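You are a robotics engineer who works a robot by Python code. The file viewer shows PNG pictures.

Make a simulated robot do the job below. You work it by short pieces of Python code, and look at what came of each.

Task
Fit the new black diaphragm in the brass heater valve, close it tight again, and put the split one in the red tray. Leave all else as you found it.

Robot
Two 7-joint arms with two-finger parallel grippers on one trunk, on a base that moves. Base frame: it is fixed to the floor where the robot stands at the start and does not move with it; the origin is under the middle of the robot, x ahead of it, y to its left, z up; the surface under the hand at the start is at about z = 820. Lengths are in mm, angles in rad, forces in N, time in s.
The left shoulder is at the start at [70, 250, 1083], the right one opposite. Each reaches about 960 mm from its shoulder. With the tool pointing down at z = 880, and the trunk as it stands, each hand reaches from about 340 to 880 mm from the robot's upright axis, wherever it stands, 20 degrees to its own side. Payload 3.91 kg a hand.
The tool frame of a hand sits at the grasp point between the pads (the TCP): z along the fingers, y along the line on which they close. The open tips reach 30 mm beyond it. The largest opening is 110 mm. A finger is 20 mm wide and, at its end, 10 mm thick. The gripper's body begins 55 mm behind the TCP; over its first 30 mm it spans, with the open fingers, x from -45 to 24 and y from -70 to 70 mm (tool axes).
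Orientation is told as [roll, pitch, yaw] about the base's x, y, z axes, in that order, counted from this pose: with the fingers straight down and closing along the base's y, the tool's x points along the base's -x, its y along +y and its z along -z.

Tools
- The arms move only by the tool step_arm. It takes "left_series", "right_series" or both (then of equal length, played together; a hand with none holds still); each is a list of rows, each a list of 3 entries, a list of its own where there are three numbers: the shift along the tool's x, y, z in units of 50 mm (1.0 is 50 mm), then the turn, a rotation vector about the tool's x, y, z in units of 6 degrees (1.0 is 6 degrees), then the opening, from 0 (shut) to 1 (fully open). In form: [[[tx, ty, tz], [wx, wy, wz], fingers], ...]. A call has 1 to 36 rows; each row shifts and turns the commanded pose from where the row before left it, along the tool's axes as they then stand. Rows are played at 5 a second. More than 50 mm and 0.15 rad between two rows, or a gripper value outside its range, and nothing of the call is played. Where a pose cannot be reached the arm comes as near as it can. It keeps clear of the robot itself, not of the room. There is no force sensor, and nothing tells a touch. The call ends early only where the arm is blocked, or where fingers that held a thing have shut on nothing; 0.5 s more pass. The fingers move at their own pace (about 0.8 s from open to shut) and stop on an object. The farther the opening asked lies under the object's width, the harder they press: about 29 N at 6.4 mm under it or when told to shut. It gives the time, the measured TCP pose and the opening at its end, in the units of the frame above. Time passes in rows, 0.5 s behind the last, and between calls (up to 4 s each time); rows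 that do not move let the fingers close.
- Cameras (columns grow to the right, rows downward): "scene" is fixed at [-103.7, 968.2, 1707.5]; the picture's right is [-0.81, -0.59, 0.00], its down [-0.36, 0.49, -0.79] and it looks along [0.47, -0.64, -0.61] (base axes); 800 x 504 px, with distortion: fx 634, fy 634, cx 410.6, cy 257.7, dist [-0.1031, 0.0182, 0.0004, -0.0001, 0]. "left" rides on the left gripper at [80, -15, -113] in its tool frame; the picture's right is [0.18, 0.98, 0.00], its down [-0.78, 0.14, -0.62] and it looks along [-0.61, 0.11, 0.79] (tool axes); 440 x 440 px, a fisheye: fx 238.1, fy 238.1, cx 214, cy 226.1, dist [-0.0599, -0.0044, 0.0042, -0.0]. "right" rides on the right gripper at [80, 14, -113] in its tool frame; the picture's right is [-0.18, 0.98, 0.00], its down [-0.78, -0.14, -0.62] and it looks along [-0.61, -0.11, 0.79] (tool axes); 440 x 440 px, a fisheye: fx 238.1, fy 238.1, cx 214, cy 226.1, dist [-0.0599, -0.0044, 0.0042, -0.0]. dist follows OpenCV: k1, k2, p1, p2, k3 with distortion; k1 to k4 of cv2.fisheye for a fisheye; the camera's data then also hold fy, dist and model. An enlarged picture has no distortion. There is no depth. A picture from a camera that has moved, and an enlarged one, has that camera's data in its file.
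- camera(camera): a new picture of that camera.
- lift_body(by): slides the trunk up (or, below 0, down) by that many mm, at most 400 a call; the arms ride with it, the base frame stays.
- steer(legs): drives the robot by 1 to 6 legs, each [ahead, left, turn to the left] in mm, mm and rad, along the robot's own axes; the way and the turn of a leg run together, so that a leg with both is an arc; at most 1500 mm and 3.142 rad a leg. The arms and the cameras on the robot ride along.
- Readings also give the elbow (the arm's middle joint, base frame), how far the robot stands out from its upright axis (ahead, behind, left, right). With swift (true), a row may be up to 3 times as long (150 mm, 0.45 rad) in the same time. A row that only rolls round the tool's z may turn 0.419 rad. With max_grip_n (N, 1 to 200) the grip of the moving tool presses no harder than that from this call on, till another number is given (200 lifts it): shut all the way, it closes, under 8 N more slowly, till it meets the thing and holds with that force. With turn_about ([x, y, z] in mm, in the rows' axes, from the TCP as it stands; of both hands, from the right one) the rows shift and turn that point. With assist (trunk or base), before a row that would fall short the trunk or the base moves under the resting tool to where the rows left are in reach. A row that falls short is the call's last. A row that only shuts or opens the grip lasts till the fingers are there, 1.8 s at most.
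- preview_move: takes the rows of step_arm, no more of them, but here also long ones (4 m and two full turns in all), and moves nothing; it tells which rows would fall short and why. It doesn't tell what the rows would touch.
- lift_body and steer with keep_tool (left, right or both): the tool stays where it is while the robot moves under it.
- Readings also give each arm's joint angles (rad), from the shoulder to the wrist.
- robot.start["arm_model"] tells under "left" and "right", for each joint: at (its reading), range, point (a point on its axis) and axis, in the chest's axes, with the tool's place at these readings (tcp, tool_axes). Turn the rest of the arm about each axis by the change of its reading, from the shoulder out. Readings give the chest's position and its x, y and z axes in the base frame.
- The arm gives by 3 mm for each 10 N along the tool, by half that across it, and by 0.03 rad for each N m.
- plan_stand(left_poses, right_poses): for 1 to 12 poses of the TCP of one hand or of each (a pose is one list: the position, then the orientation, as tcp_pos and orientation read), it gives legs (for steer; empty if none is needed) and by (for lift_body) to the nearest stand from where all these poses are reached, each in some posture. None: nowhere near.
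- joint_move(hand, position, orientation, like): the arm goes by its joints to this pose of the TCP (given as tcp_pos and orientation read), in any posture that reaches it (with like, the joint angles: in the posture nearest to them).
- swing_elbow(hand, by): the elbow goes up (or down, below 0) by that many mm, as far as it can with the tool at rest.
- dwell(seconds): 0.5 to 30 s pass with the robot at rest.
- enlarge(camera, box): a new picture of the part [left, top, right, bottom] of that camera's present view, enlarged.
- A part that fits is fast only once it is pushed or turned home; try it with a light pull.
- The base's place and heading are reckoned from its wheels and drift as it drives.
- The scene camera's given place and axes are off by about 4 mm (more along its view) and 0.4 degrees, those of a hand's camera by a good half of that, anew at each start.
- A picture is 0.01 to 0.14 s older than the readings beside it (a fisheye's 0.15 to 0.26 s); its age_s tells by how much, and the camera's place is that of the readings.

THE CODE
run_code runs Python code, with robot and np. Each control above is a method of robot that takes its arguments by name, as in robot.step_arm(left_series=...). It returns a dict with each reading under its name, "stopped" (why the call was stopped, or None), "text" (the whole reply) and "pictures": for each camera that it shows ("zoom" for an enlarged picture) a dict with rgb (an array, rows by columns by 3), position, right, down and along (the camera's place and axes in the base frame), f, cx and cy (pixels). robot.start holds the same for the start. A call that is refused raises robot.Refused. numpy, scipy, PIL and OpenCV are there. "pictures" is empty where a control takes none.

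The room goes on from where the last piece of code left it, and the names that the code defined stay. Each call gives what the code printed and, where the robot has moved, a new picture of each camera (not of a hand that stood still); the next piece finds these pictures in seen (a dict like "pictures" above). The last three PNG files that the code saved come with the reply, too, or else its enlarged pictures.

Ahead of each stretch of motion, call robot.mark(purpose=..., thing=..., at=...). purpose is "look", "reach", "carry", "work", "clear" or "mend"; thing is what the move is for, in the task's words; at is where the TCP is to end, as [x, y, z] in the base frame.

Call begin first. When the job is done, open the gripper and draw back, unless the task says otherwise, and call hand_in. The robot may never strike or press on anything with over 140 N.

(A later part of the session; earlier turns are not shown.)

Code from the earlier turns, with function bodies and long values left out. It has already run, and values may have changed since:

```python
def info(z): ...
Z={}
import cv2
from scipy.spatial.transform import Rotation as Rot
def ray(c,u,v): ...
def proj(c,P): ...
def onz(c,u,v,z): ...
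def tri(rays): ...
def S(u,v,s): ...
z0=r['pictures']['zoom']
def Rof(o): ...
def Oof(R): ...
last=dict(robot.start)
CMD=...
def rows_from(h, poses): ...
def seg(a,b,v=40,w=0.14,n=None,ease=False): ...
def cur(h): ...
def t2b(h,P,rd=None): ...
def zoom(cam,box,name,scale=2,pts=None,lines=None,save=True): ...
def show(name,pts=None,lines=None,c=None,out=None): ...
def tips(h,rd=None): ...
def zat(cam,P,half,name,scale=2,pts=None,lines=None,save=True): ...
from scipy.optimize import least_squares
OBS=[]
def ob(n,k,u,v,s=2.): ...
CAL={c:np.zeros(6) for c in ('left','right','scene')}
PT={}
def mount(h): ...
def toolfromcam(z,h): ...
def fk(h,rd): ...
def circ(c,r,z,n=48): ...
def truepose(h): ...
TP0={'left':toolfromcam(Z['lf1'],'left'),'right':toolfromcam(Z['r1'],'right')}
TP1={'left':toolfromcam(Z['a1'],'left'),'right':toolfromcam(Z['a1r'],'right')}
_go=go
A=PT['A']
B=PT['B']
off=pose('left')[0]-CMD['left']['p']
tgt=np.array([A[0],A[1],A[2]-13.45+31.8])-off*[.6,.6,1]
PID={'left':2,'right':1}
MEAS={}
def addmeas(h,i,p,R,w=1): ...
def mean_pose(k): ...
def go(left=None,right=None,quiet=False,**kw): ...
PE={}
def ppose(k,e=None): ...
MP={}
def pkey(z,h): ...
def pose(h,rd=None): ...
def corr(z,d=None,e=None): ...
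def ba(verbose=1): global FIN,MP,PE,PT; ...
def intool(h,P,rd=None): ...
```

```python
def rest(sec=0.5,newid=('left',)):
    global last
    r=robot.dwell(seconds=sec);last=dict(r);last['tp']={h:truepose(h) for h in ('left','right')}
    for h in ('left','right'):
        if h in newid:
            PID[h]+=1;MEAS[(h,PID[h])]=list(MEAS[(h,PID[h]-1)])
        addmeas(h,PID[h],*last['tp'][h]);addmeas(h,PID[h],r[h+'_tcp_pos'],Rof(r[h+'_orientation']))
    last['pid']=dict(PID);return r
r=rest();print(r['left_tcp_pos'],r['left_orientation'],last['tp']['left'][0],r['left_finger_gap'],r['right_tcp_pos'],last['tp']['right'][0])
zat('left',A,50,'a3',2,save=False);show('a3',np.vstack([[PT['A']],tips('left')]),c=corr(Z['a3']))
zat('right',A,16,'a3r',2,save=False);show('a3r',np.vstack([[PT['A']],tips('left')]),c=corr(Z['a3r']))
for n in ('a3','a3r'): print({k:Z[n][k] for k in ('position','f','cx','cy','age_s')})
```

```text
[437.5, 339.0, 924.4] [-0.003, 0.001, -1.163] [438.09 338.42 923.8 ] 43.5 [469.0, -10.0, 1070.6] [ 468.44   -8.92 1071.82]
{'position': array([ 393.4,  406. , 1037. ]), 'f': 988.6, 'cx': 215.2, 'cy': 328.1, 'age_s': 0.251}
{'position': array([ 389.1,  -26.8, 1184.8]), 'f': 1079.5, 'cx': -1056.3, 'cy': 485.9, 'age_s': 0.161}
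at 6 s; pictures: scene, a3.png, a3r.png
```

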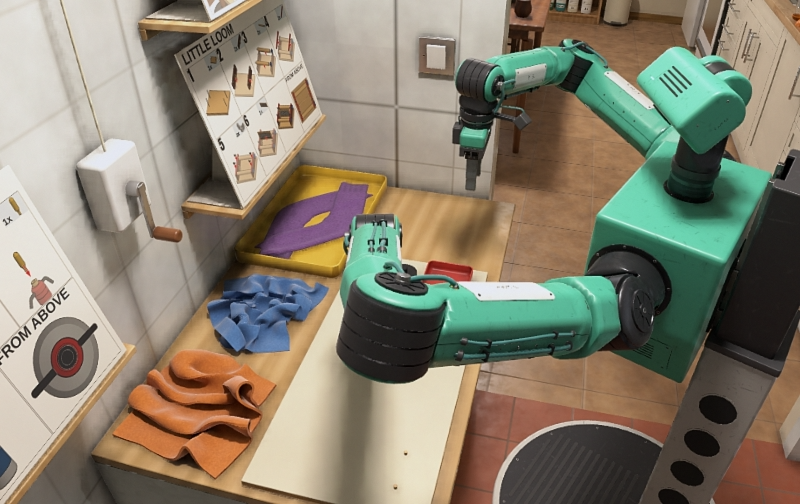

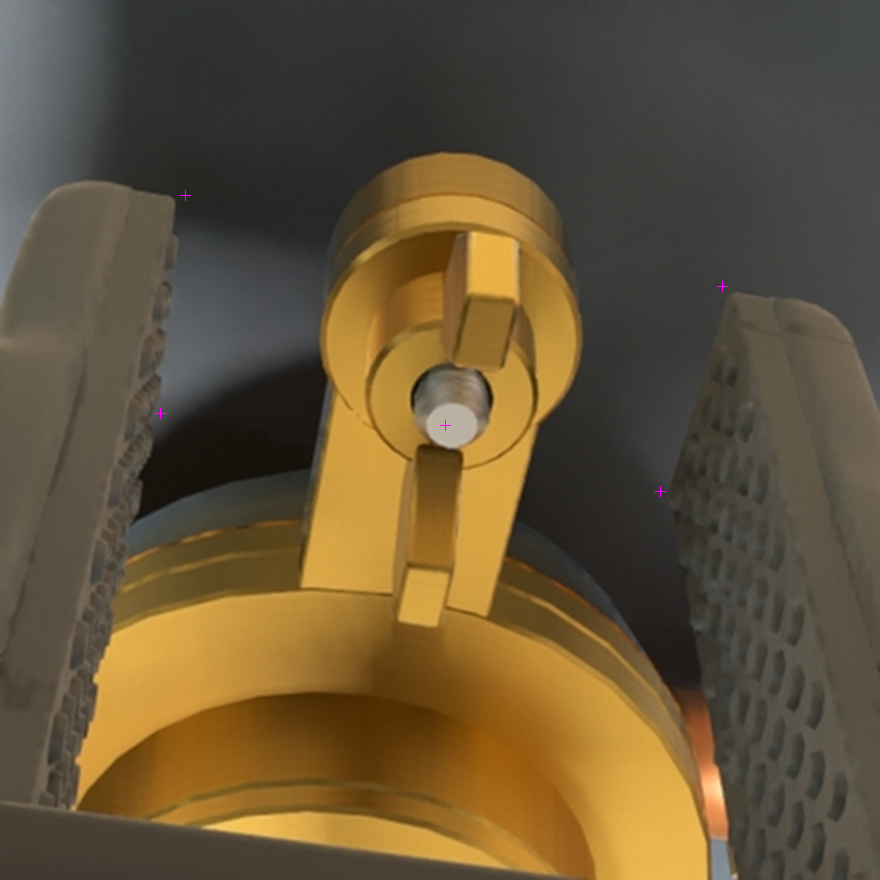

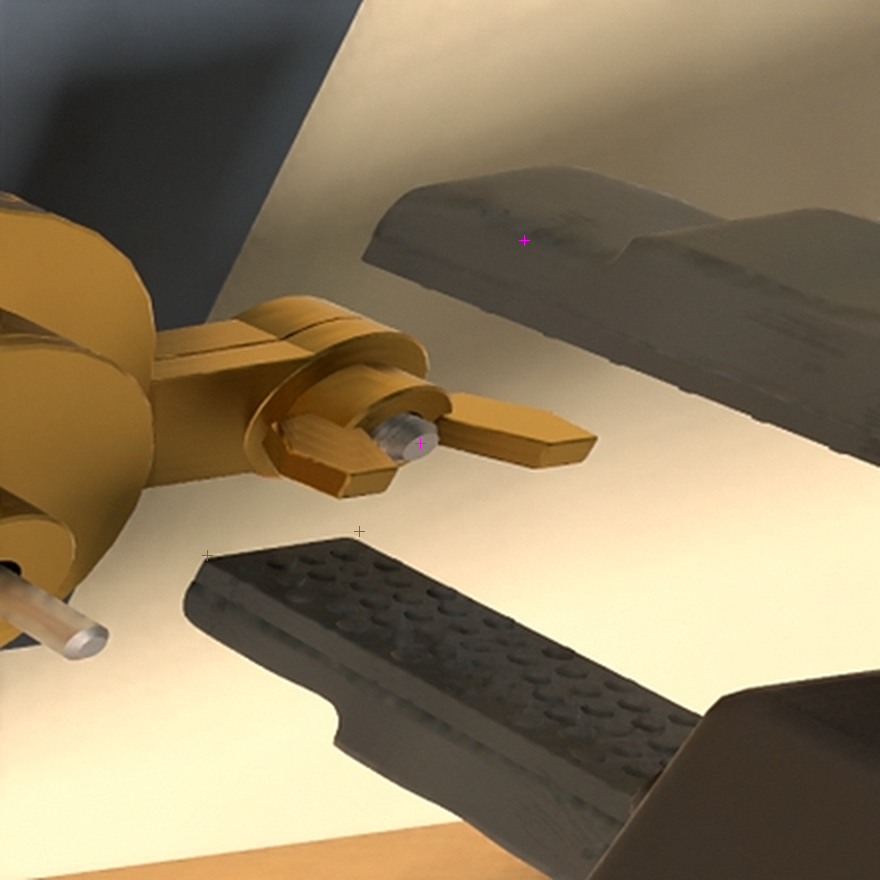

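```python
OBS[:]=[o for o in OBS if not(o[0] in ('a2','a2r') or (o[0]=='a1r' and not isinstance(o[1],str)))]
MEAS[('left',1)]=[(p,R,0.05) for p,R,w in MEAS[('left',1)]]
MEAS[('left',3)]=MEAS[('left',3)][2:]
ob('a3','A',451,425);ob('a3',('left',1,-1),177,197,3);ob('a3',('left',1,1),733,292,3);ob('a3',('left',-1,1),670,495,5)
ob('a3r','A',419,446);ob('a3r','pin',90,644);ob('a3r',('left',-1,1),206,559,3);ob('a3r',('left',1,1),352,537,3);ob('a3r',('left',-1,-1),361,259,3)
ba();print(intool('left',PT['A']))
c=corr(Z['a3']);zt=PT['A'][2]+6.75
w1=onz(c,*S(492,297,2),zt);w2=onz(c,*S(419,624,2),zt);print(w1,w2,(w1+w2)/2,np.arctan2(*(w2-w1)[1::-1]))
```

```text
cost 9.1 fin [-0.22  0.05]
left [-0.53  1.72 -0.44  1.34  0.69 -1.96] +- [0.44 0.58 0.84 3.06 2.46 1.58]
right [ 0.55  1.25  3.96 -2.22 -0.7   0.48] +- [1.2  1.21 1.55 3.01 2.91 2.59]
scene [ -0.77  -0.24  -2.85   1.32  -5.47 -11.59] +- [2.98 2.83 2.52 2.36 2.51 2.21]
A [438.98 338.55 905.06] +- [0.42 0.44 0.69]
B [490.66 217.34 905.06] +- [0.61 0.65 0.7 ]
pin [464.7  277.99 938.83] +- [0.44 0.51 0.7 ]
('left', 0) [ 410.72  558.69 1033.83] [ 0.01  0.2  -0.06 -0.07  0.12 -0.03  0.15]
('left', 1) [437.24 340.48 958.9 ] [ 0.25  0.22 -0.04  1.25 -1.15 -1.4   0.63]
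('left', 3) [437.76 338.4  924.39] [-0.03 -0.31  0.29 -0.03 -0.03 -0.03  0.62]
('right', 0) [ 494.33   81.03 1125.58] [-0.11  0.2  -0.13  0.26 -0.12 -0.04 -0.06]
('right', 1) [ 468.75   -9.52 1071.18] [ 0.04 -0.04 -0.03 -0.09 -0.02 -0.02  0.  ]
[]
[-0.38  1.24 19.32]
[433.17 352.31 911.81] [444.95 325.19 911.81] [439.06 338.75 911.81] -1.1609287119239655
at 6 s; pictures: none, as the robot has not moved
```

```python
def hold(n,a): return [a]*n
def P_(p,yaw,g): return (np.array(p,float),np.array([0,0,yaw],float),g)
up=np.array([0,0,1.])
cA=np.array([439.5,338.5,923.8]);Y0=-1.16
robot.mark(purpose='work',thing='near wing nut of the heater valve',at=cA.tolist())
r=go(left=[P_(cA,Y0,42),P_(cA,Y0,0)])
zat('left',A,40,'a4',2,save=False);show('a4',[PT['A']],c=corr(Z['a4']))
r=go(left=seg(cur('left'),P_(cA+up*.8,Y0+np.pi,0),n=13,ease=True)+hold(1,P_(cA+up*.8,Y0+np.pi,0)))
zat('left',A,40,'a5',2,save=False);show('a5',[PT['A']],c=corr(Z['a5']))
zat('right',A,30,'a5r',2,save=False);show('a5r',[PT[k] for k in PT],c=corr(Z['a5r']))
```

```text
left #4 t=6.8 cmd [439.5 338.5 923.8] yaw -1.160 | meas-cmd [-0.75  0.31 -0.89] mrad [ 1.45  0.46 -2.71] gap 13.1 q7 -0.278
     q [-0.593, 2.091, 0.504, 2.227, 1.827, -1.199, -0.278] elbow [200.2, 593.3, 1242.7]
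left #5 t=9.7 cmd [439.5 338.5 924.6] yaw 1.982 | meas-cmd [-0.75  0.75 -0.8 ] mrad [ 2.    1.22 -3.37] gap 13.1 q7 2.726
     q [-0.417, 2.388, 0.18, 2.229, 2.037, -0.883, 2.726] elbow [207.8, 520.6, 1345.7]
at 10 s; pictures: scene, left, a4.png, a5.png, a5r.png
```

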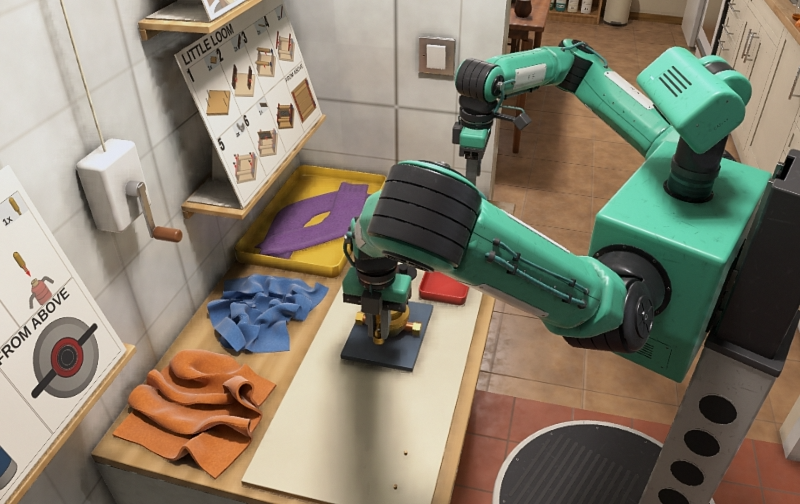

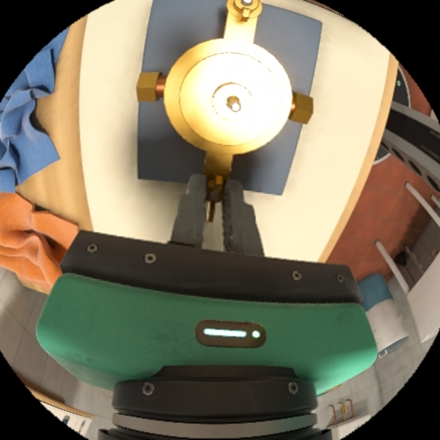

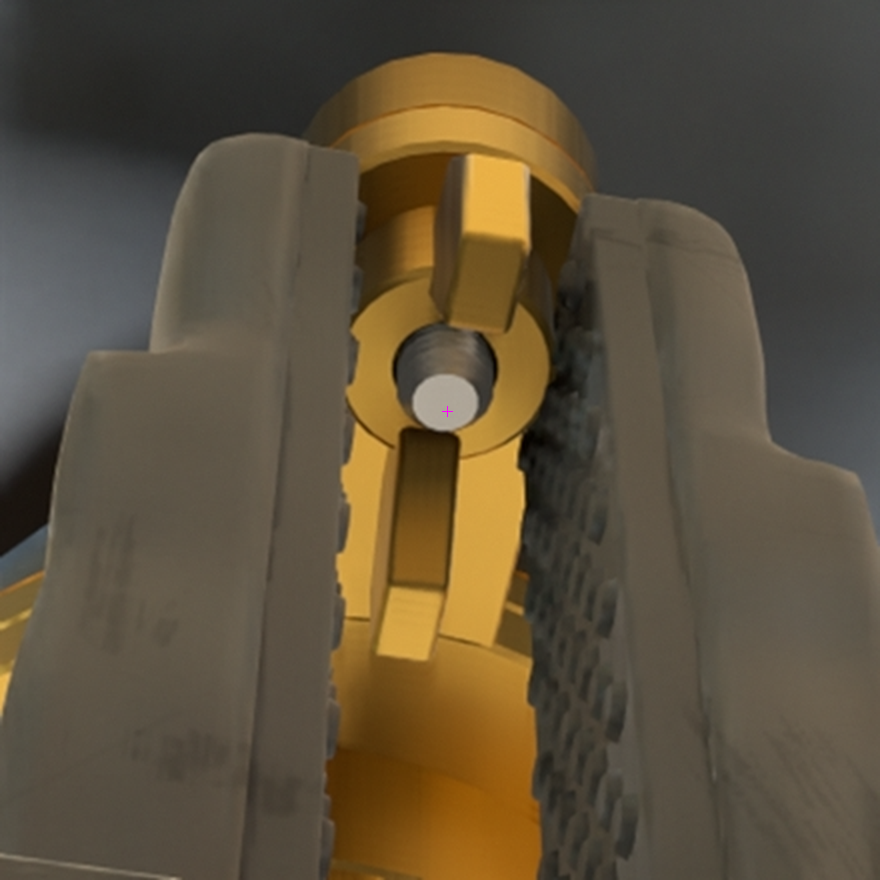

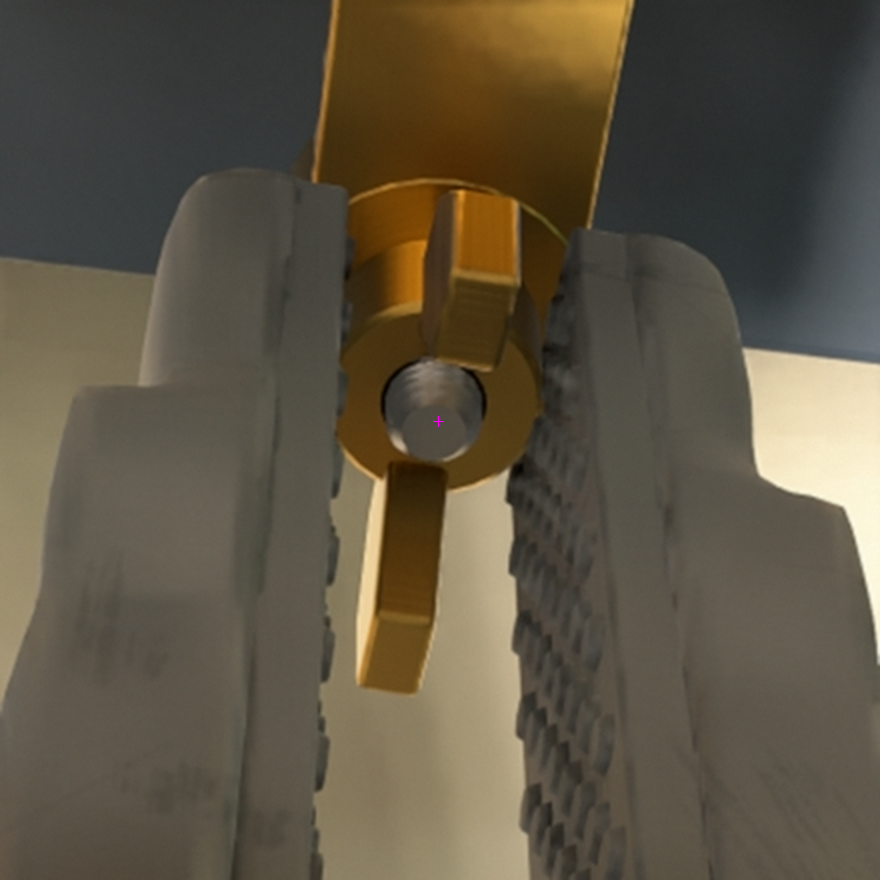

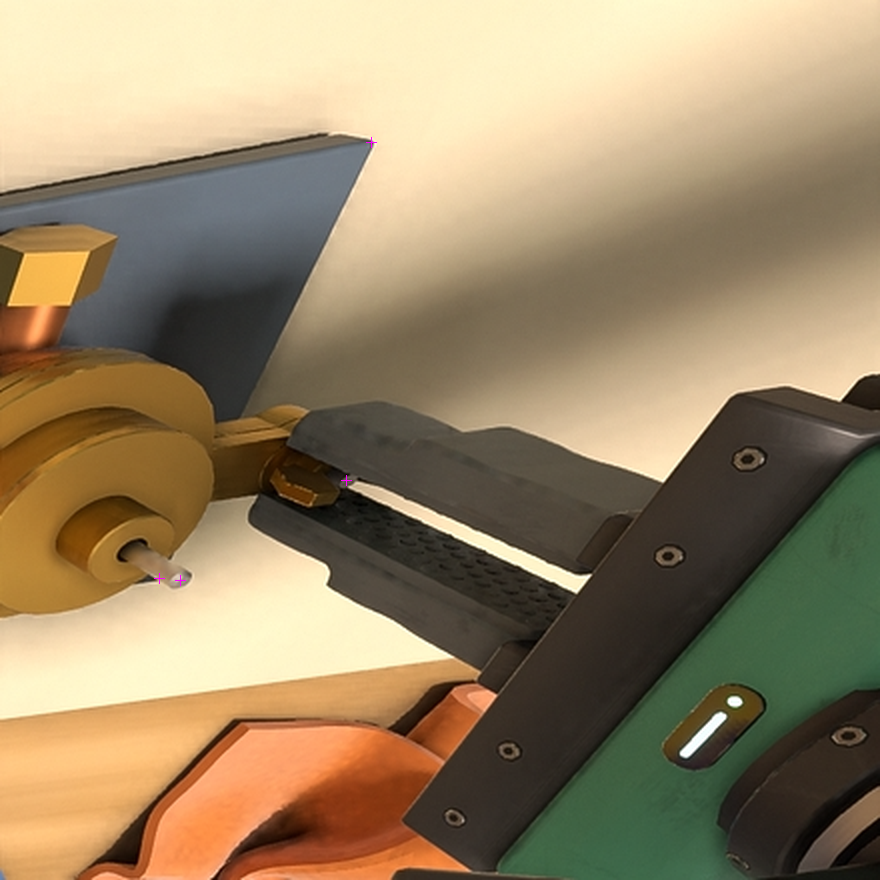

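```python
zoom('scene',[368,315,394,348],'a5s',1.5)
zat('left',PT['B'],25,'a5B',2,save=False);show('a5B',[PT['B']],c=corr(Z['a5B']))
zat('left',PT['pin'],25,'a5p',2,save=False);show('a5p',[PT['pin']],c=corr(Z['a5p']))
def zof(n,u,v,axis):
    # height at which a pixel's ray passes the vertical axis
    o,d=ray(corr(Z[n]),*S(u,v,Z[n]['s']));t=((np.array(axis[:2])-o[:2])@d[:2])/(d[:2]@d[:2]);return o[2]+t*d[2]
print(zof('a4',445,403,PT['A'])-zof('a4',445,369,PT['A']),zof('a5',435,432,PT['A'])-zof('a5',434,405,PT['A']))
```

```text
4.101652864972152 3.2053283247482796
at 10 s; pictures: a5s.png, a5B.png, a5p.png
```

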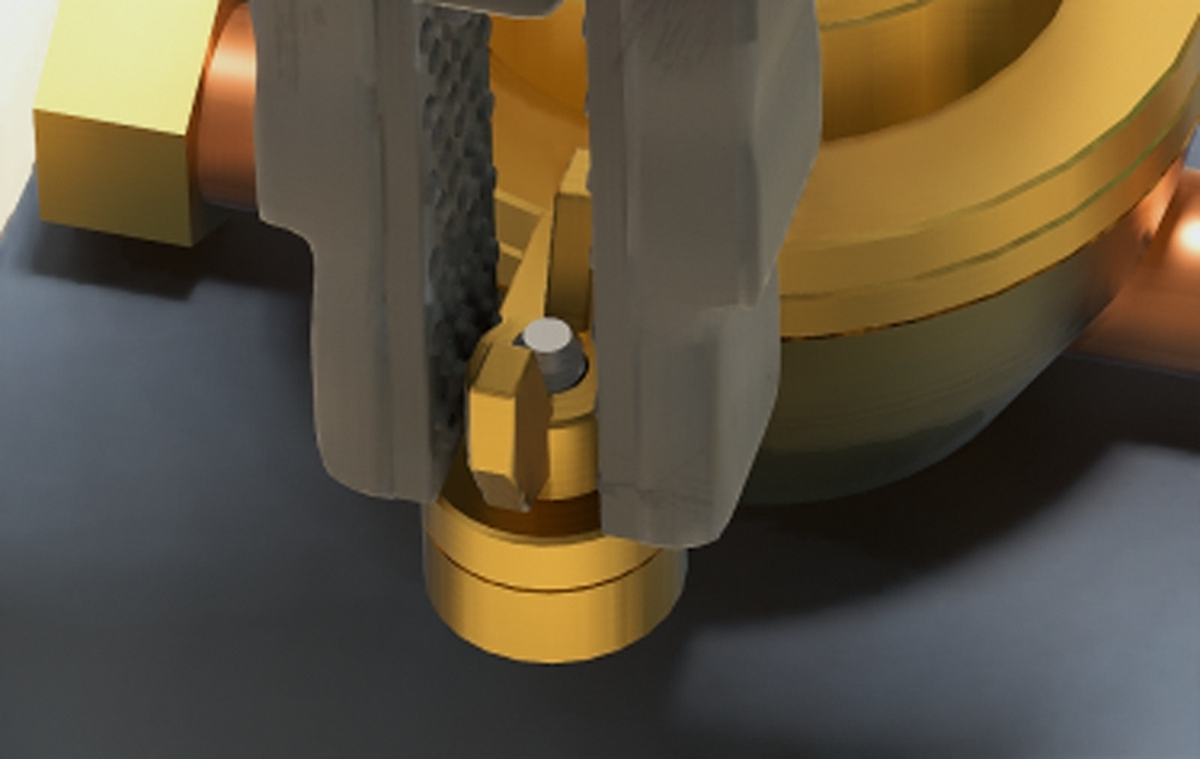

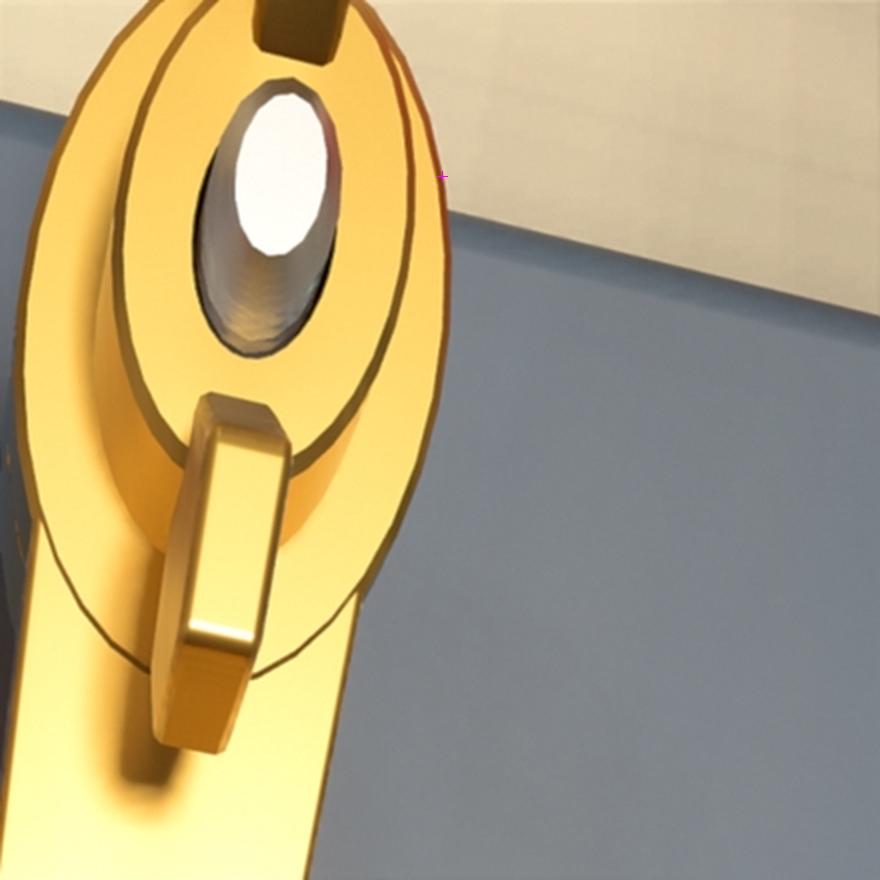

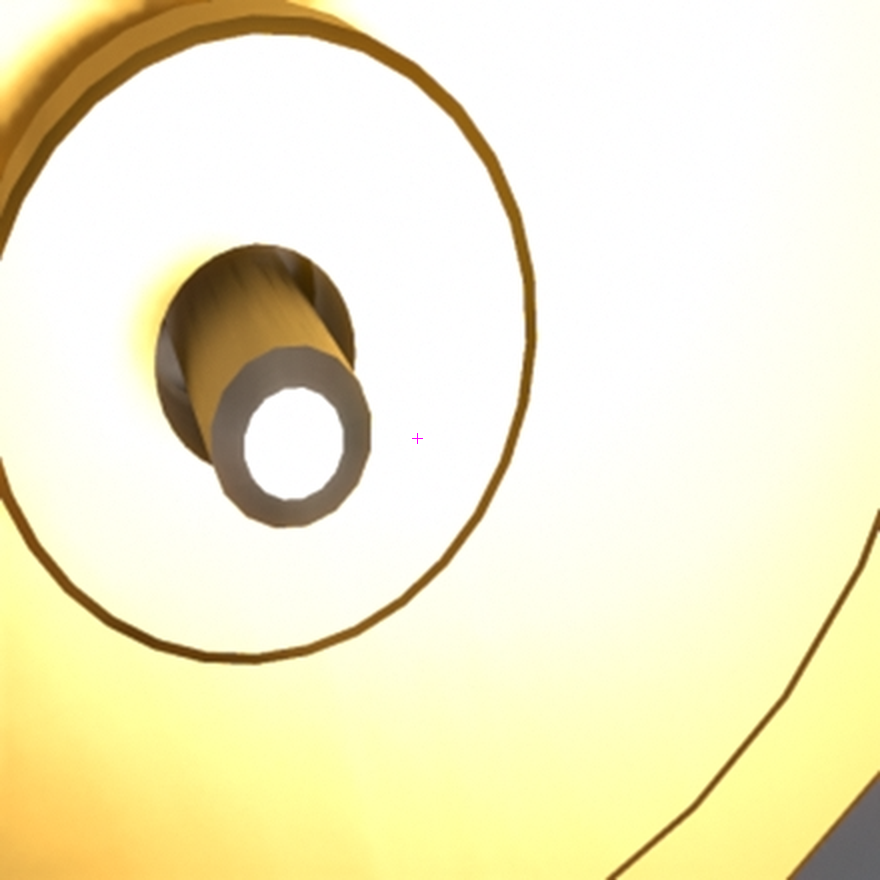

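```python
def prof(n):
    v=np.ones(n);v[0]=v[-1]=.55;return np.cumsum(v)/v.sum()
def roll(p0,y0,p1,y1,g,n=None):
    n=n or int(np.ceil(abs(y1-y0)/.40+.9))
    return [P_(np.array(p0)+(np.array(p1)-p0)*s,y0+(y1-y0)*s,g) for s in prof(n)]
def stroke(c,ya,yb,za,zb,gopen=42):
    p,o,_=cur('left')
    return [P_(p,o[2],gopen)]+roll(p,o[2],c+up*za,ya,gopen)+[P_(c+up*za,ya,0)]+roll(c+up*za,ya,c+up*zb,yb,0)
r=go(left=stroke(cA,Y0,Y0+np.pi,0.5,3.0))
rest()
zoom('scene',[368,315,394,348],'a6s',1.5)
zat('left',PT['B'],25,'a6B',2,save=False);show('a6B',[PT['B']],c=corr(Z['a6B']))
zat('left',(PT['pin']+PT['A'])/2,62,'a6p',2,save=False);show('a6p',[PT['pin'],PT['A']],c=corr(Z['a6p']))
```

```text
left #6 t=15.2 cmd [439.5 338.5 926.8] yaw 1.982 | meas-cmd [-0.49  0.7  -2.04] mrad [2.06 1.51 3.99] gap 13.1 q7 2.738
     q [-0.419, 2.372, 0.192, 2.229, 2.028, -0.902, 2.738] elbow [207.3, 527.4, 1338.8]
at 16 s; pictures: scene, a6s.png, a6B.png, a6p.png
```

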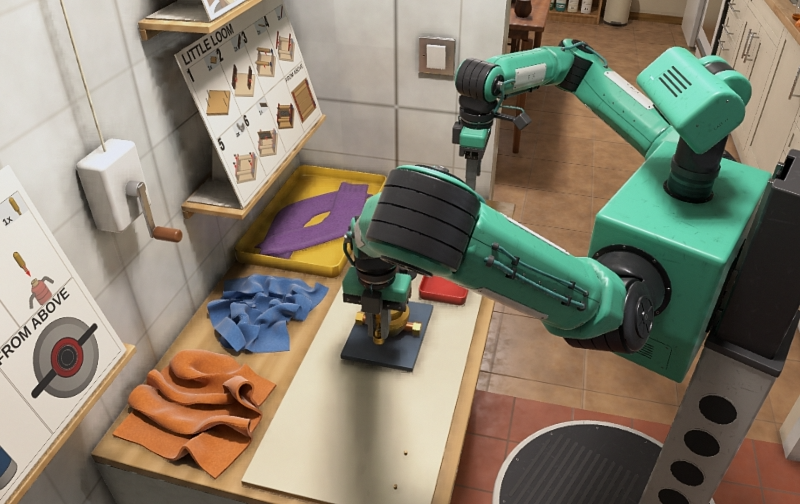

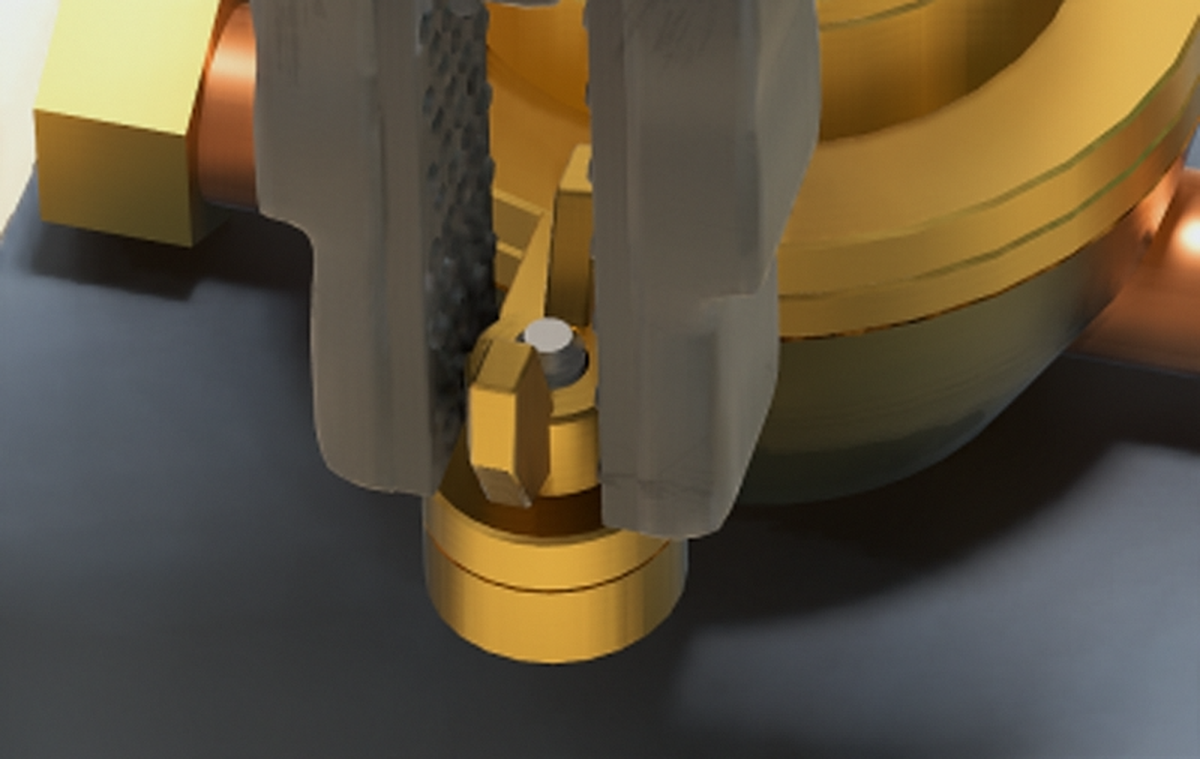

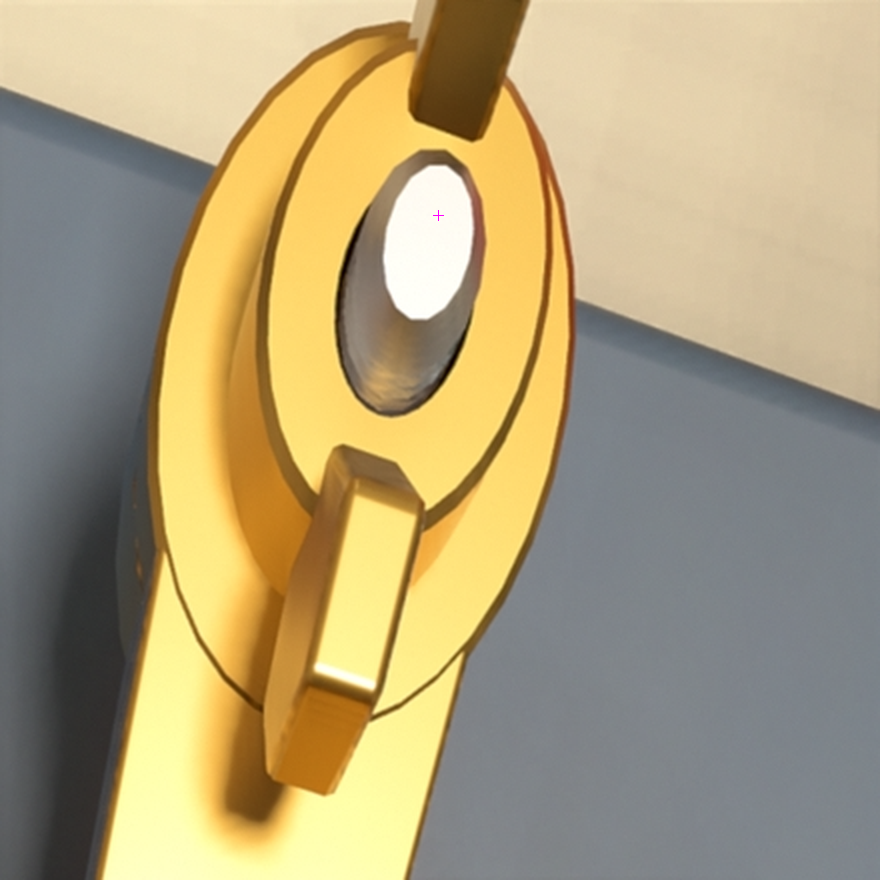

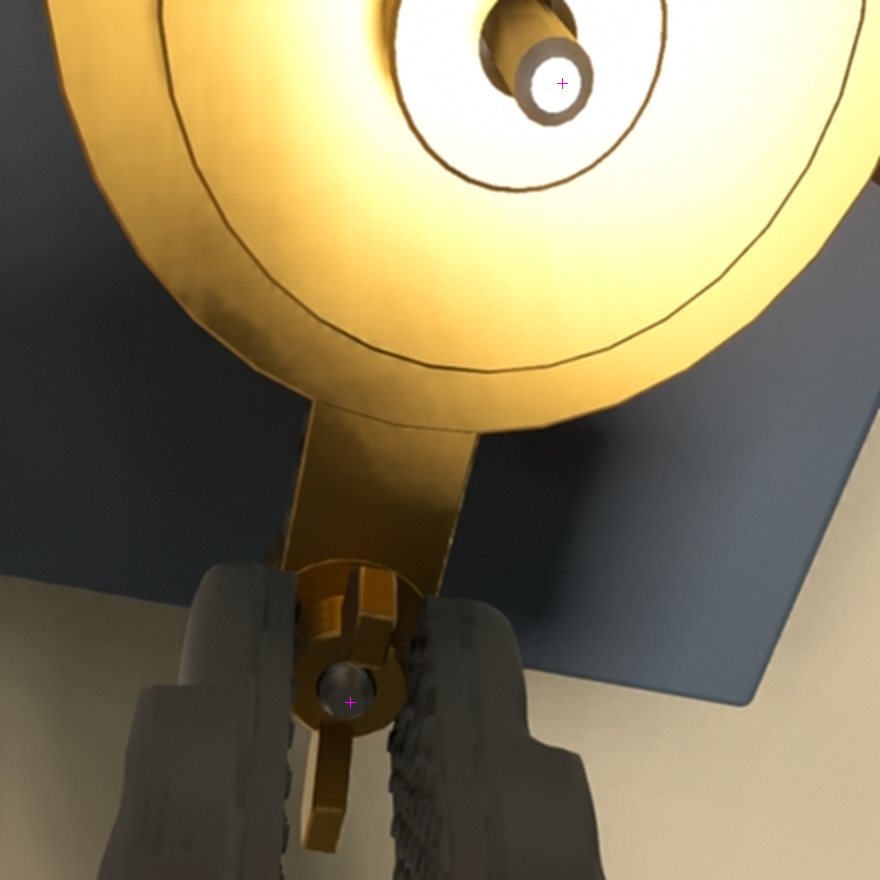

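```python
ob('a6B','B',429,242,4);ob('a6p','pin',555,85);ob('a6p','A',347,701,3);ob('a6p','c1',750,705,4)
ba(0)
def grad(z):
    g=cv2.GaussianBlur(cv2.cvtColor(z['rgb'],cv2.COLOR_RGB2GRAY).astype(np.float32),(0,0),1.2);return g
def track(ref,new,box,sx=12,sy=70):
    s=Z[ref]['s'];x0,y0,x1,y1=[int(b/s) for b in box];T=Z[ref]['rgb'][y0:y1,x0:x1].astype(np.float32)
    X0=max(0,x0-sx);Y0_=max(0,y0-sy)
    I=Z[new]['rgb'][Y0_:y1+sy,X0:x1+sx].astype(np.float32);m=cv2.matchTemplate(I,T,cv2.TM_CCOEFF_NORMED)
    _,q,_,(u,v)=cv2.minMaxLoc(m);dv=0
    if 0<v<m.shape[0]-1: dv=.5*(m[v-1,u]-m[v+1,u])/(m[v-1,u]-2*m[v,u]+m[v+1,u])
    return (u+X0-x0)*s,(v+dv+Y0_-y0)*s,q
WB=(468,345,550,505)
print(track('a6s','a5s',WB),track('a6s','s4',WB))
nA=2
for i in range(3):
    r=go(left=stroke(cA,Y0,Y0+np.pi,0.5*nA,0.5*nA+2.5),quiet=True);nA+=1
    zoom('scene',[368,315,394,348],'a7s',1.5)
    du,dv,q=track('a6s','a7s',WB);h=1-dv/8.74;print(nA,'half turns: rise',h,du,q)
    if r['stopped'] or abs(h-0.5*nA)>0.6 or q<.7: break
```

```text
cost 10.4 fin [-0.22  0.07]
left [-0.56  1.91 -0.64  2.36  1.   -2.04] +- [0.36 0.53 0.67 2.63 2.01 1.49]
right [ 0.4   1.46  4.02 -1.84 -0.85  1.22] +- [1.12 1.16 1.39 2.76 2.68 2.43]
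scene [ -1.01  -0.18  -3.13   1.22  -5.34 -11.3 ] +- [2.91 2.77 2.49 2.29 2.42 2.13]
A [439.06 338.62 904.93] +- [0.31 0.32 0.64]
B [490.54 217.59 904.92] +- [0.41 0.48 0.64]
pin [464.82 278.15 938.65] +- [0.32 0.35 0.65]
[]
(-1.5, np.float32(3.683258), 0.9788602590560913) (0.0, np.float32(10.665619), 0.6103689074516296)
left #8 t=21.1 cmd [439.5 338.5 927.3] yaw 1.982 | meas-cmd [-0.63 -0.35 -1.03] mrad [2.83 1.28 0.55] gap 13.1 q7 2.742
3 half turns: rise 1.4527225 -1.5 0.9772859215736389
left #9 t=26.8 cmd [439.5 338.5 927.8] yaw 1.982 | meas-cmd [-0.72 -0.32 -1.65] mrad [ 1.93  2.58 -0.66] gap 13.1 q7 2.745
4 half turns: rise 1.9453999 0.0 0.9686518311500549
left #10 t=32.3 cmd [439.5 338.5 928.3] yaw 1.982 | meas-cmd [-0.21 -0.32 -1.24] mrad [6.13 4.39 4.5 ] gap 13.1 q7 2.749
5 half turns: rise 2.520556 -1.5 0.9684032201766968
at 32 s; pictures: scene, a7s.png
```

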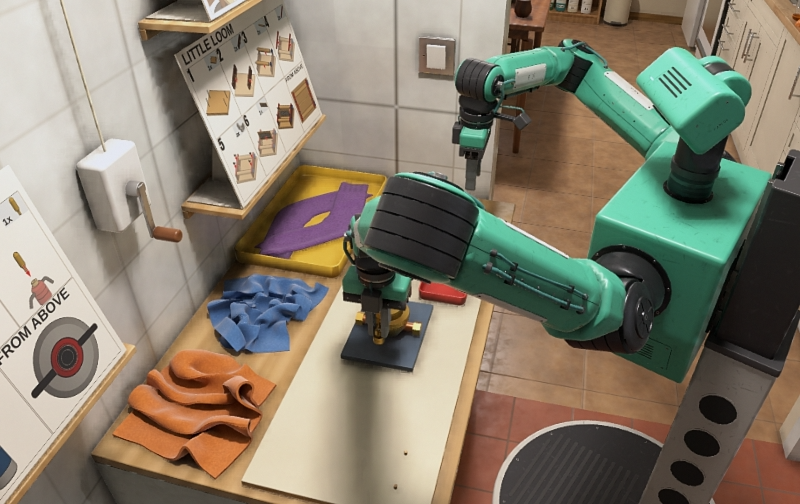

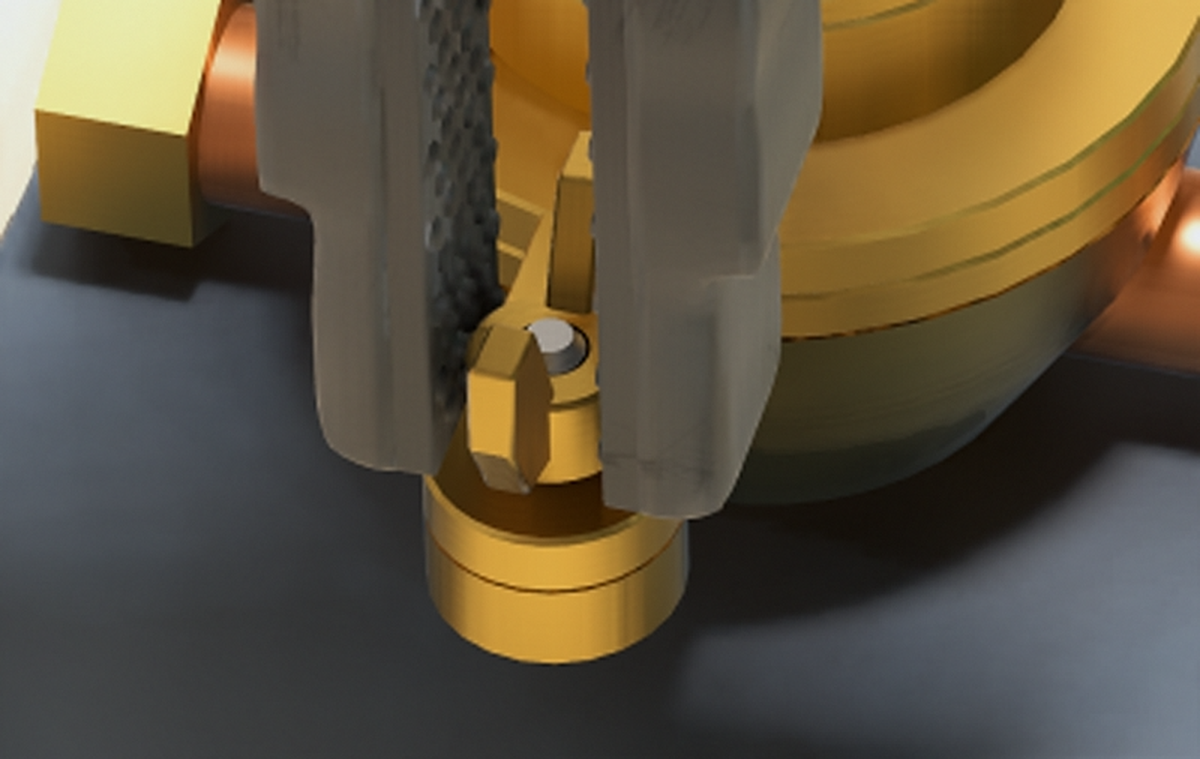

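```python
LB=(410,590,700,680)
print('valve',track('a6s','a7s',LB),track('a6s','s4',LB))
for i in range(4):
    r=go(left=stroke(cA,Y0,Y0+np.pi,0.5*nA-.3,0.5*nA+2.8),quiet=True);nA+=1
    zoom('scene',[368,315,394,348],'a7s',1.5)
    du,dv,q=track('a6s','a7s',WB);h=1-dv/8.74;vv=track('a6s','a7s',LB);print(nA,'half turns: rise',h,du,q,'valve',vv)
    if r['stopped'] or abs(h-0.5*nA)>0.4 or q<.7 or abs(vv[0])>8: break
```

```text
valve (1.5, np.float32(0.2642212), 0.9990941286087036) (0.0, np.float32(-0.010253906), 0.8964928984642029)
left #11 t=37.5 cmd [439.5 338.5 929.1] yaw 1.982 | meas-cmd [-1.18  0.88 -1.91] mrad [ 4.24 -0.94  1.7 ] gap 13.1 q7 2.759
6 half turns: rise 3.0030618 -1.5 0.9596127867698669 valve (1.5, np.float32(0.256073), 0.9990359544754028)
left #12 t=43.0 cmd [439.5 338.5 929.6] yaw 1.982 | meas-cmd [-0.48 -0.04 -1.6 ] mrad [7.97 3.33 2.87] gap 13.1 q7 2.756
7 half turns: rise 3.5096972 -1.5 0.953194260597229 valve (1.5, np.float32(0.24435425), 0.9989897012710571)
left #13 t=48.2 cmd [439.5 338.5 930.1] yaw 1.982 | meas-cmd [-0.69  0.99 -1.26] mrad [3.24 3.33 1.59] gap 13.1 q7 2.758
8 half turns: rise 3.9417968 -3.0 0.9319059252738953 valve (1.5, np.float32(0.18649292), 0.9991102814674377)
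left #14 t=53.4 cmd [439.5 338.5 930.6] yaw 1.982 | meas-cmd [-1.04  0.78  1.12] mrad [ 2.44  1.85 -1.09] gap 13.1 q7 2.758
9 half turns: rise 7.2583966 1.5 0.8410600423812866 valve (1.5, np.float32(0.18502808), 0.9989819526672363)
at 53 s; pictures: scene, left, a7s.png
```

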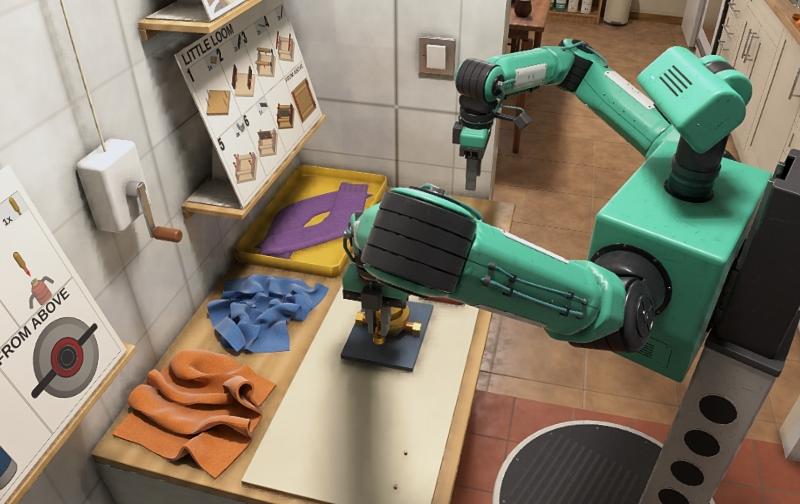

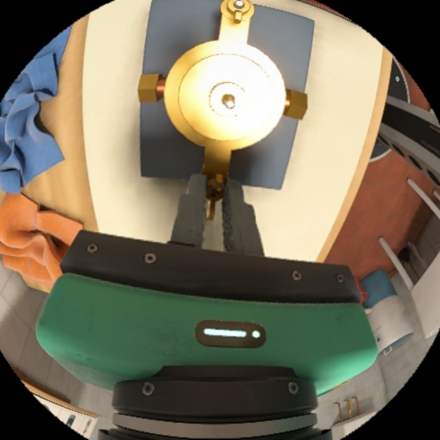

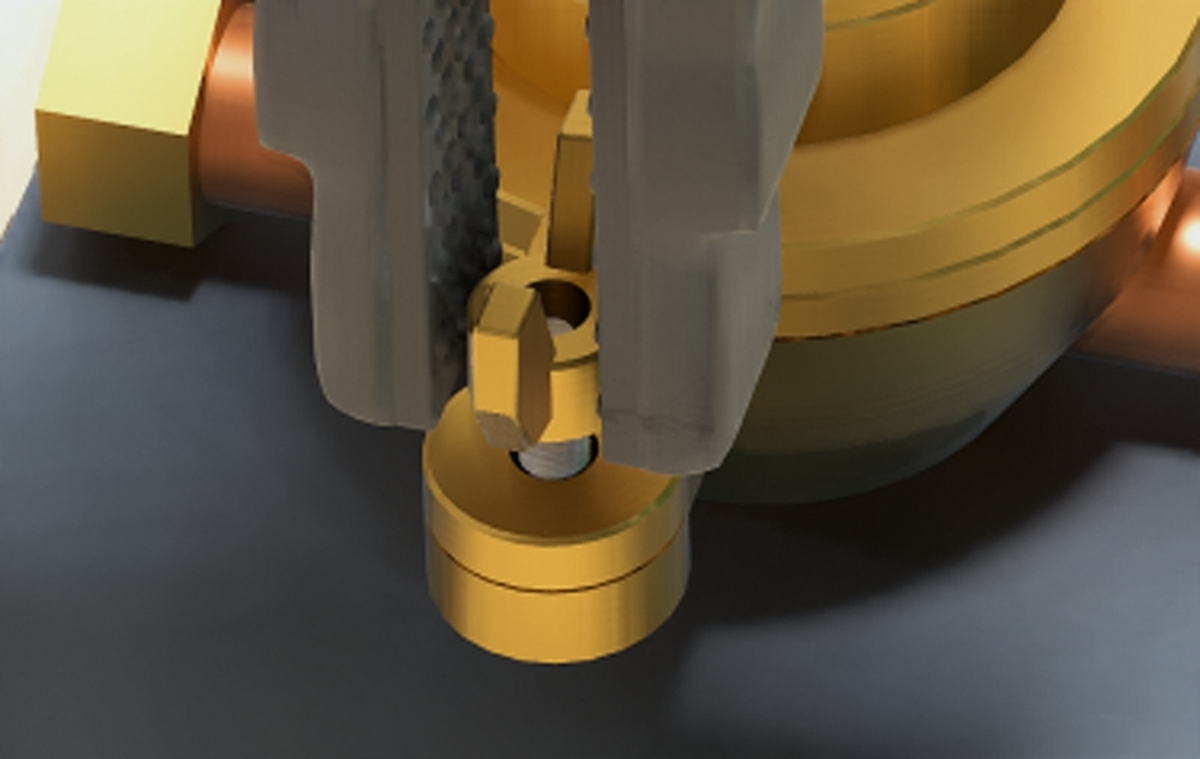

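```python
zoom('scene',[380,440,425,500],'pg',1.5)
zoom('scene',[232,465,272,497],'bc',1.5)
zoom('scene',[375,250,495,310],'tr',1.5)
print(last['left_joint angles'],last['left_elbow'])
```

```text
[-0.424, 2.311, 0.244, 2.225, 1.995, -0.974, 2.758] [199.9, 542.3, 1325.3]
at 53 s; pictures: pg.png, bc.png, tr.png
```

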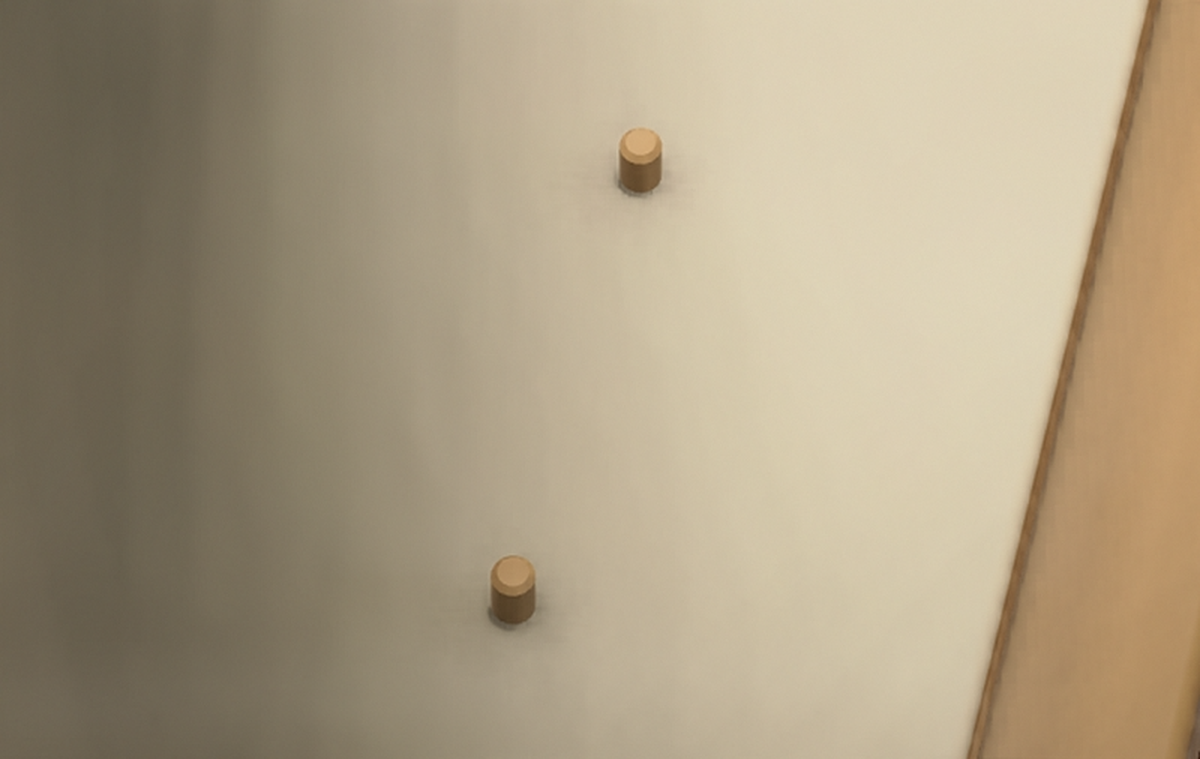

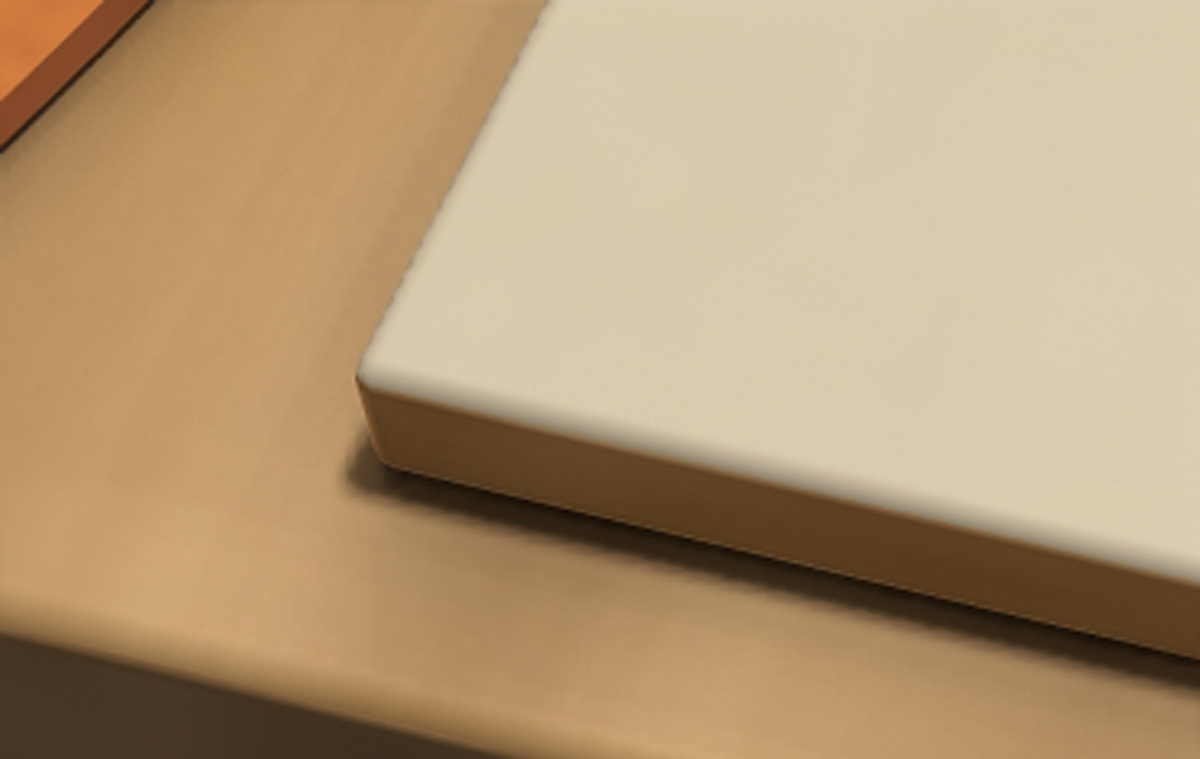

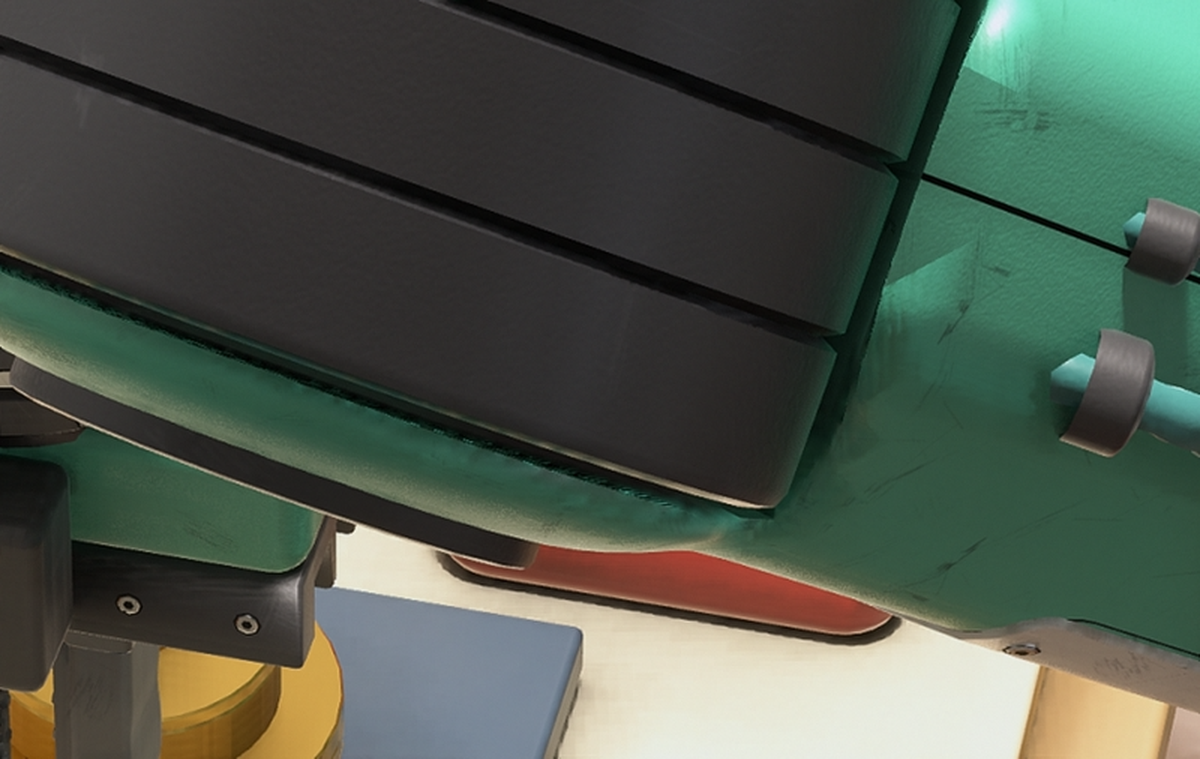

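```python
z0['s']=1;z0['cam']='scene';z0['rd']=Z['s1']['rd'];Z['s0']=z0
ob('pg','peg1',641,141);ob('pg','peg2',513,571);ob('l2','peg1',278,488);ob('l2','peg2',631,363)
ob('s0','knob',376,79);ob('r2','knob',524,759);ob('s0','bc',679.5,98);ob('r2','bc',44,312,3)
ba(0)
def tri2(*o): return tri([ray(corr(Z[n]),*S(u,v,Z[n]['s'])) for n,u,v in o])
print('peg foot',zof('pg',640,174,PT['peg1']),zof('pg',513,604,PT['peg2']))
print('plate foot',zof('a5r',330,133,PT['c1']),zof('a1w',84,125,PT['c1']),PT['c1'])
print(onz(corr(Z['bc']),*S(357,378,1.5),831))
```

```text
cost 10.6 fin [-0.22  0.07]
left [-0.66  2.06 -0.72  3.19  1.61 -2.4 ] +- [0.35 0.49 0.66 2.44 1.9  1.43]
right [ 0.61  1.6   3.66 -2.32 -1.14  0.34] +- [1.12 1.14 1.28 2.77 2.52 2.35]
scene [ -0.99   0.41  -2.91   1.74  -5.4  -10.7 ] +- [2.83 2.57 2.47 2.12 2.34 1.82]
A [439.1  338.64 905.  ] +- [0.3  0.32 0.63]
B [490.67 217.58 904.99] +- [0.38 0.48 0.64]
bc [412.8   -6.36 830.33] +- [0.95 1.64 2.37]
knob [555.88 111.89 850.66] +- [1.15 0.97 2.05]
peg1 [269.46 479.81 838.41] +- [0.54 0.63 1.36]
peg2 [244.06 539.58 838.18] +- [0.6  0.58 1.34]
pin [464.9  278.2  938.75] +- [0.31 0.34 0.64]
[]
peg foot 831.1879775731 830.9056486891592
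plate foot 832.3035704963747 829.644218298895 [366.55 332.89 845.02]
[444.27 679.13 831.  ]
at 53 s; pictures: none, as the robot has not moved
```

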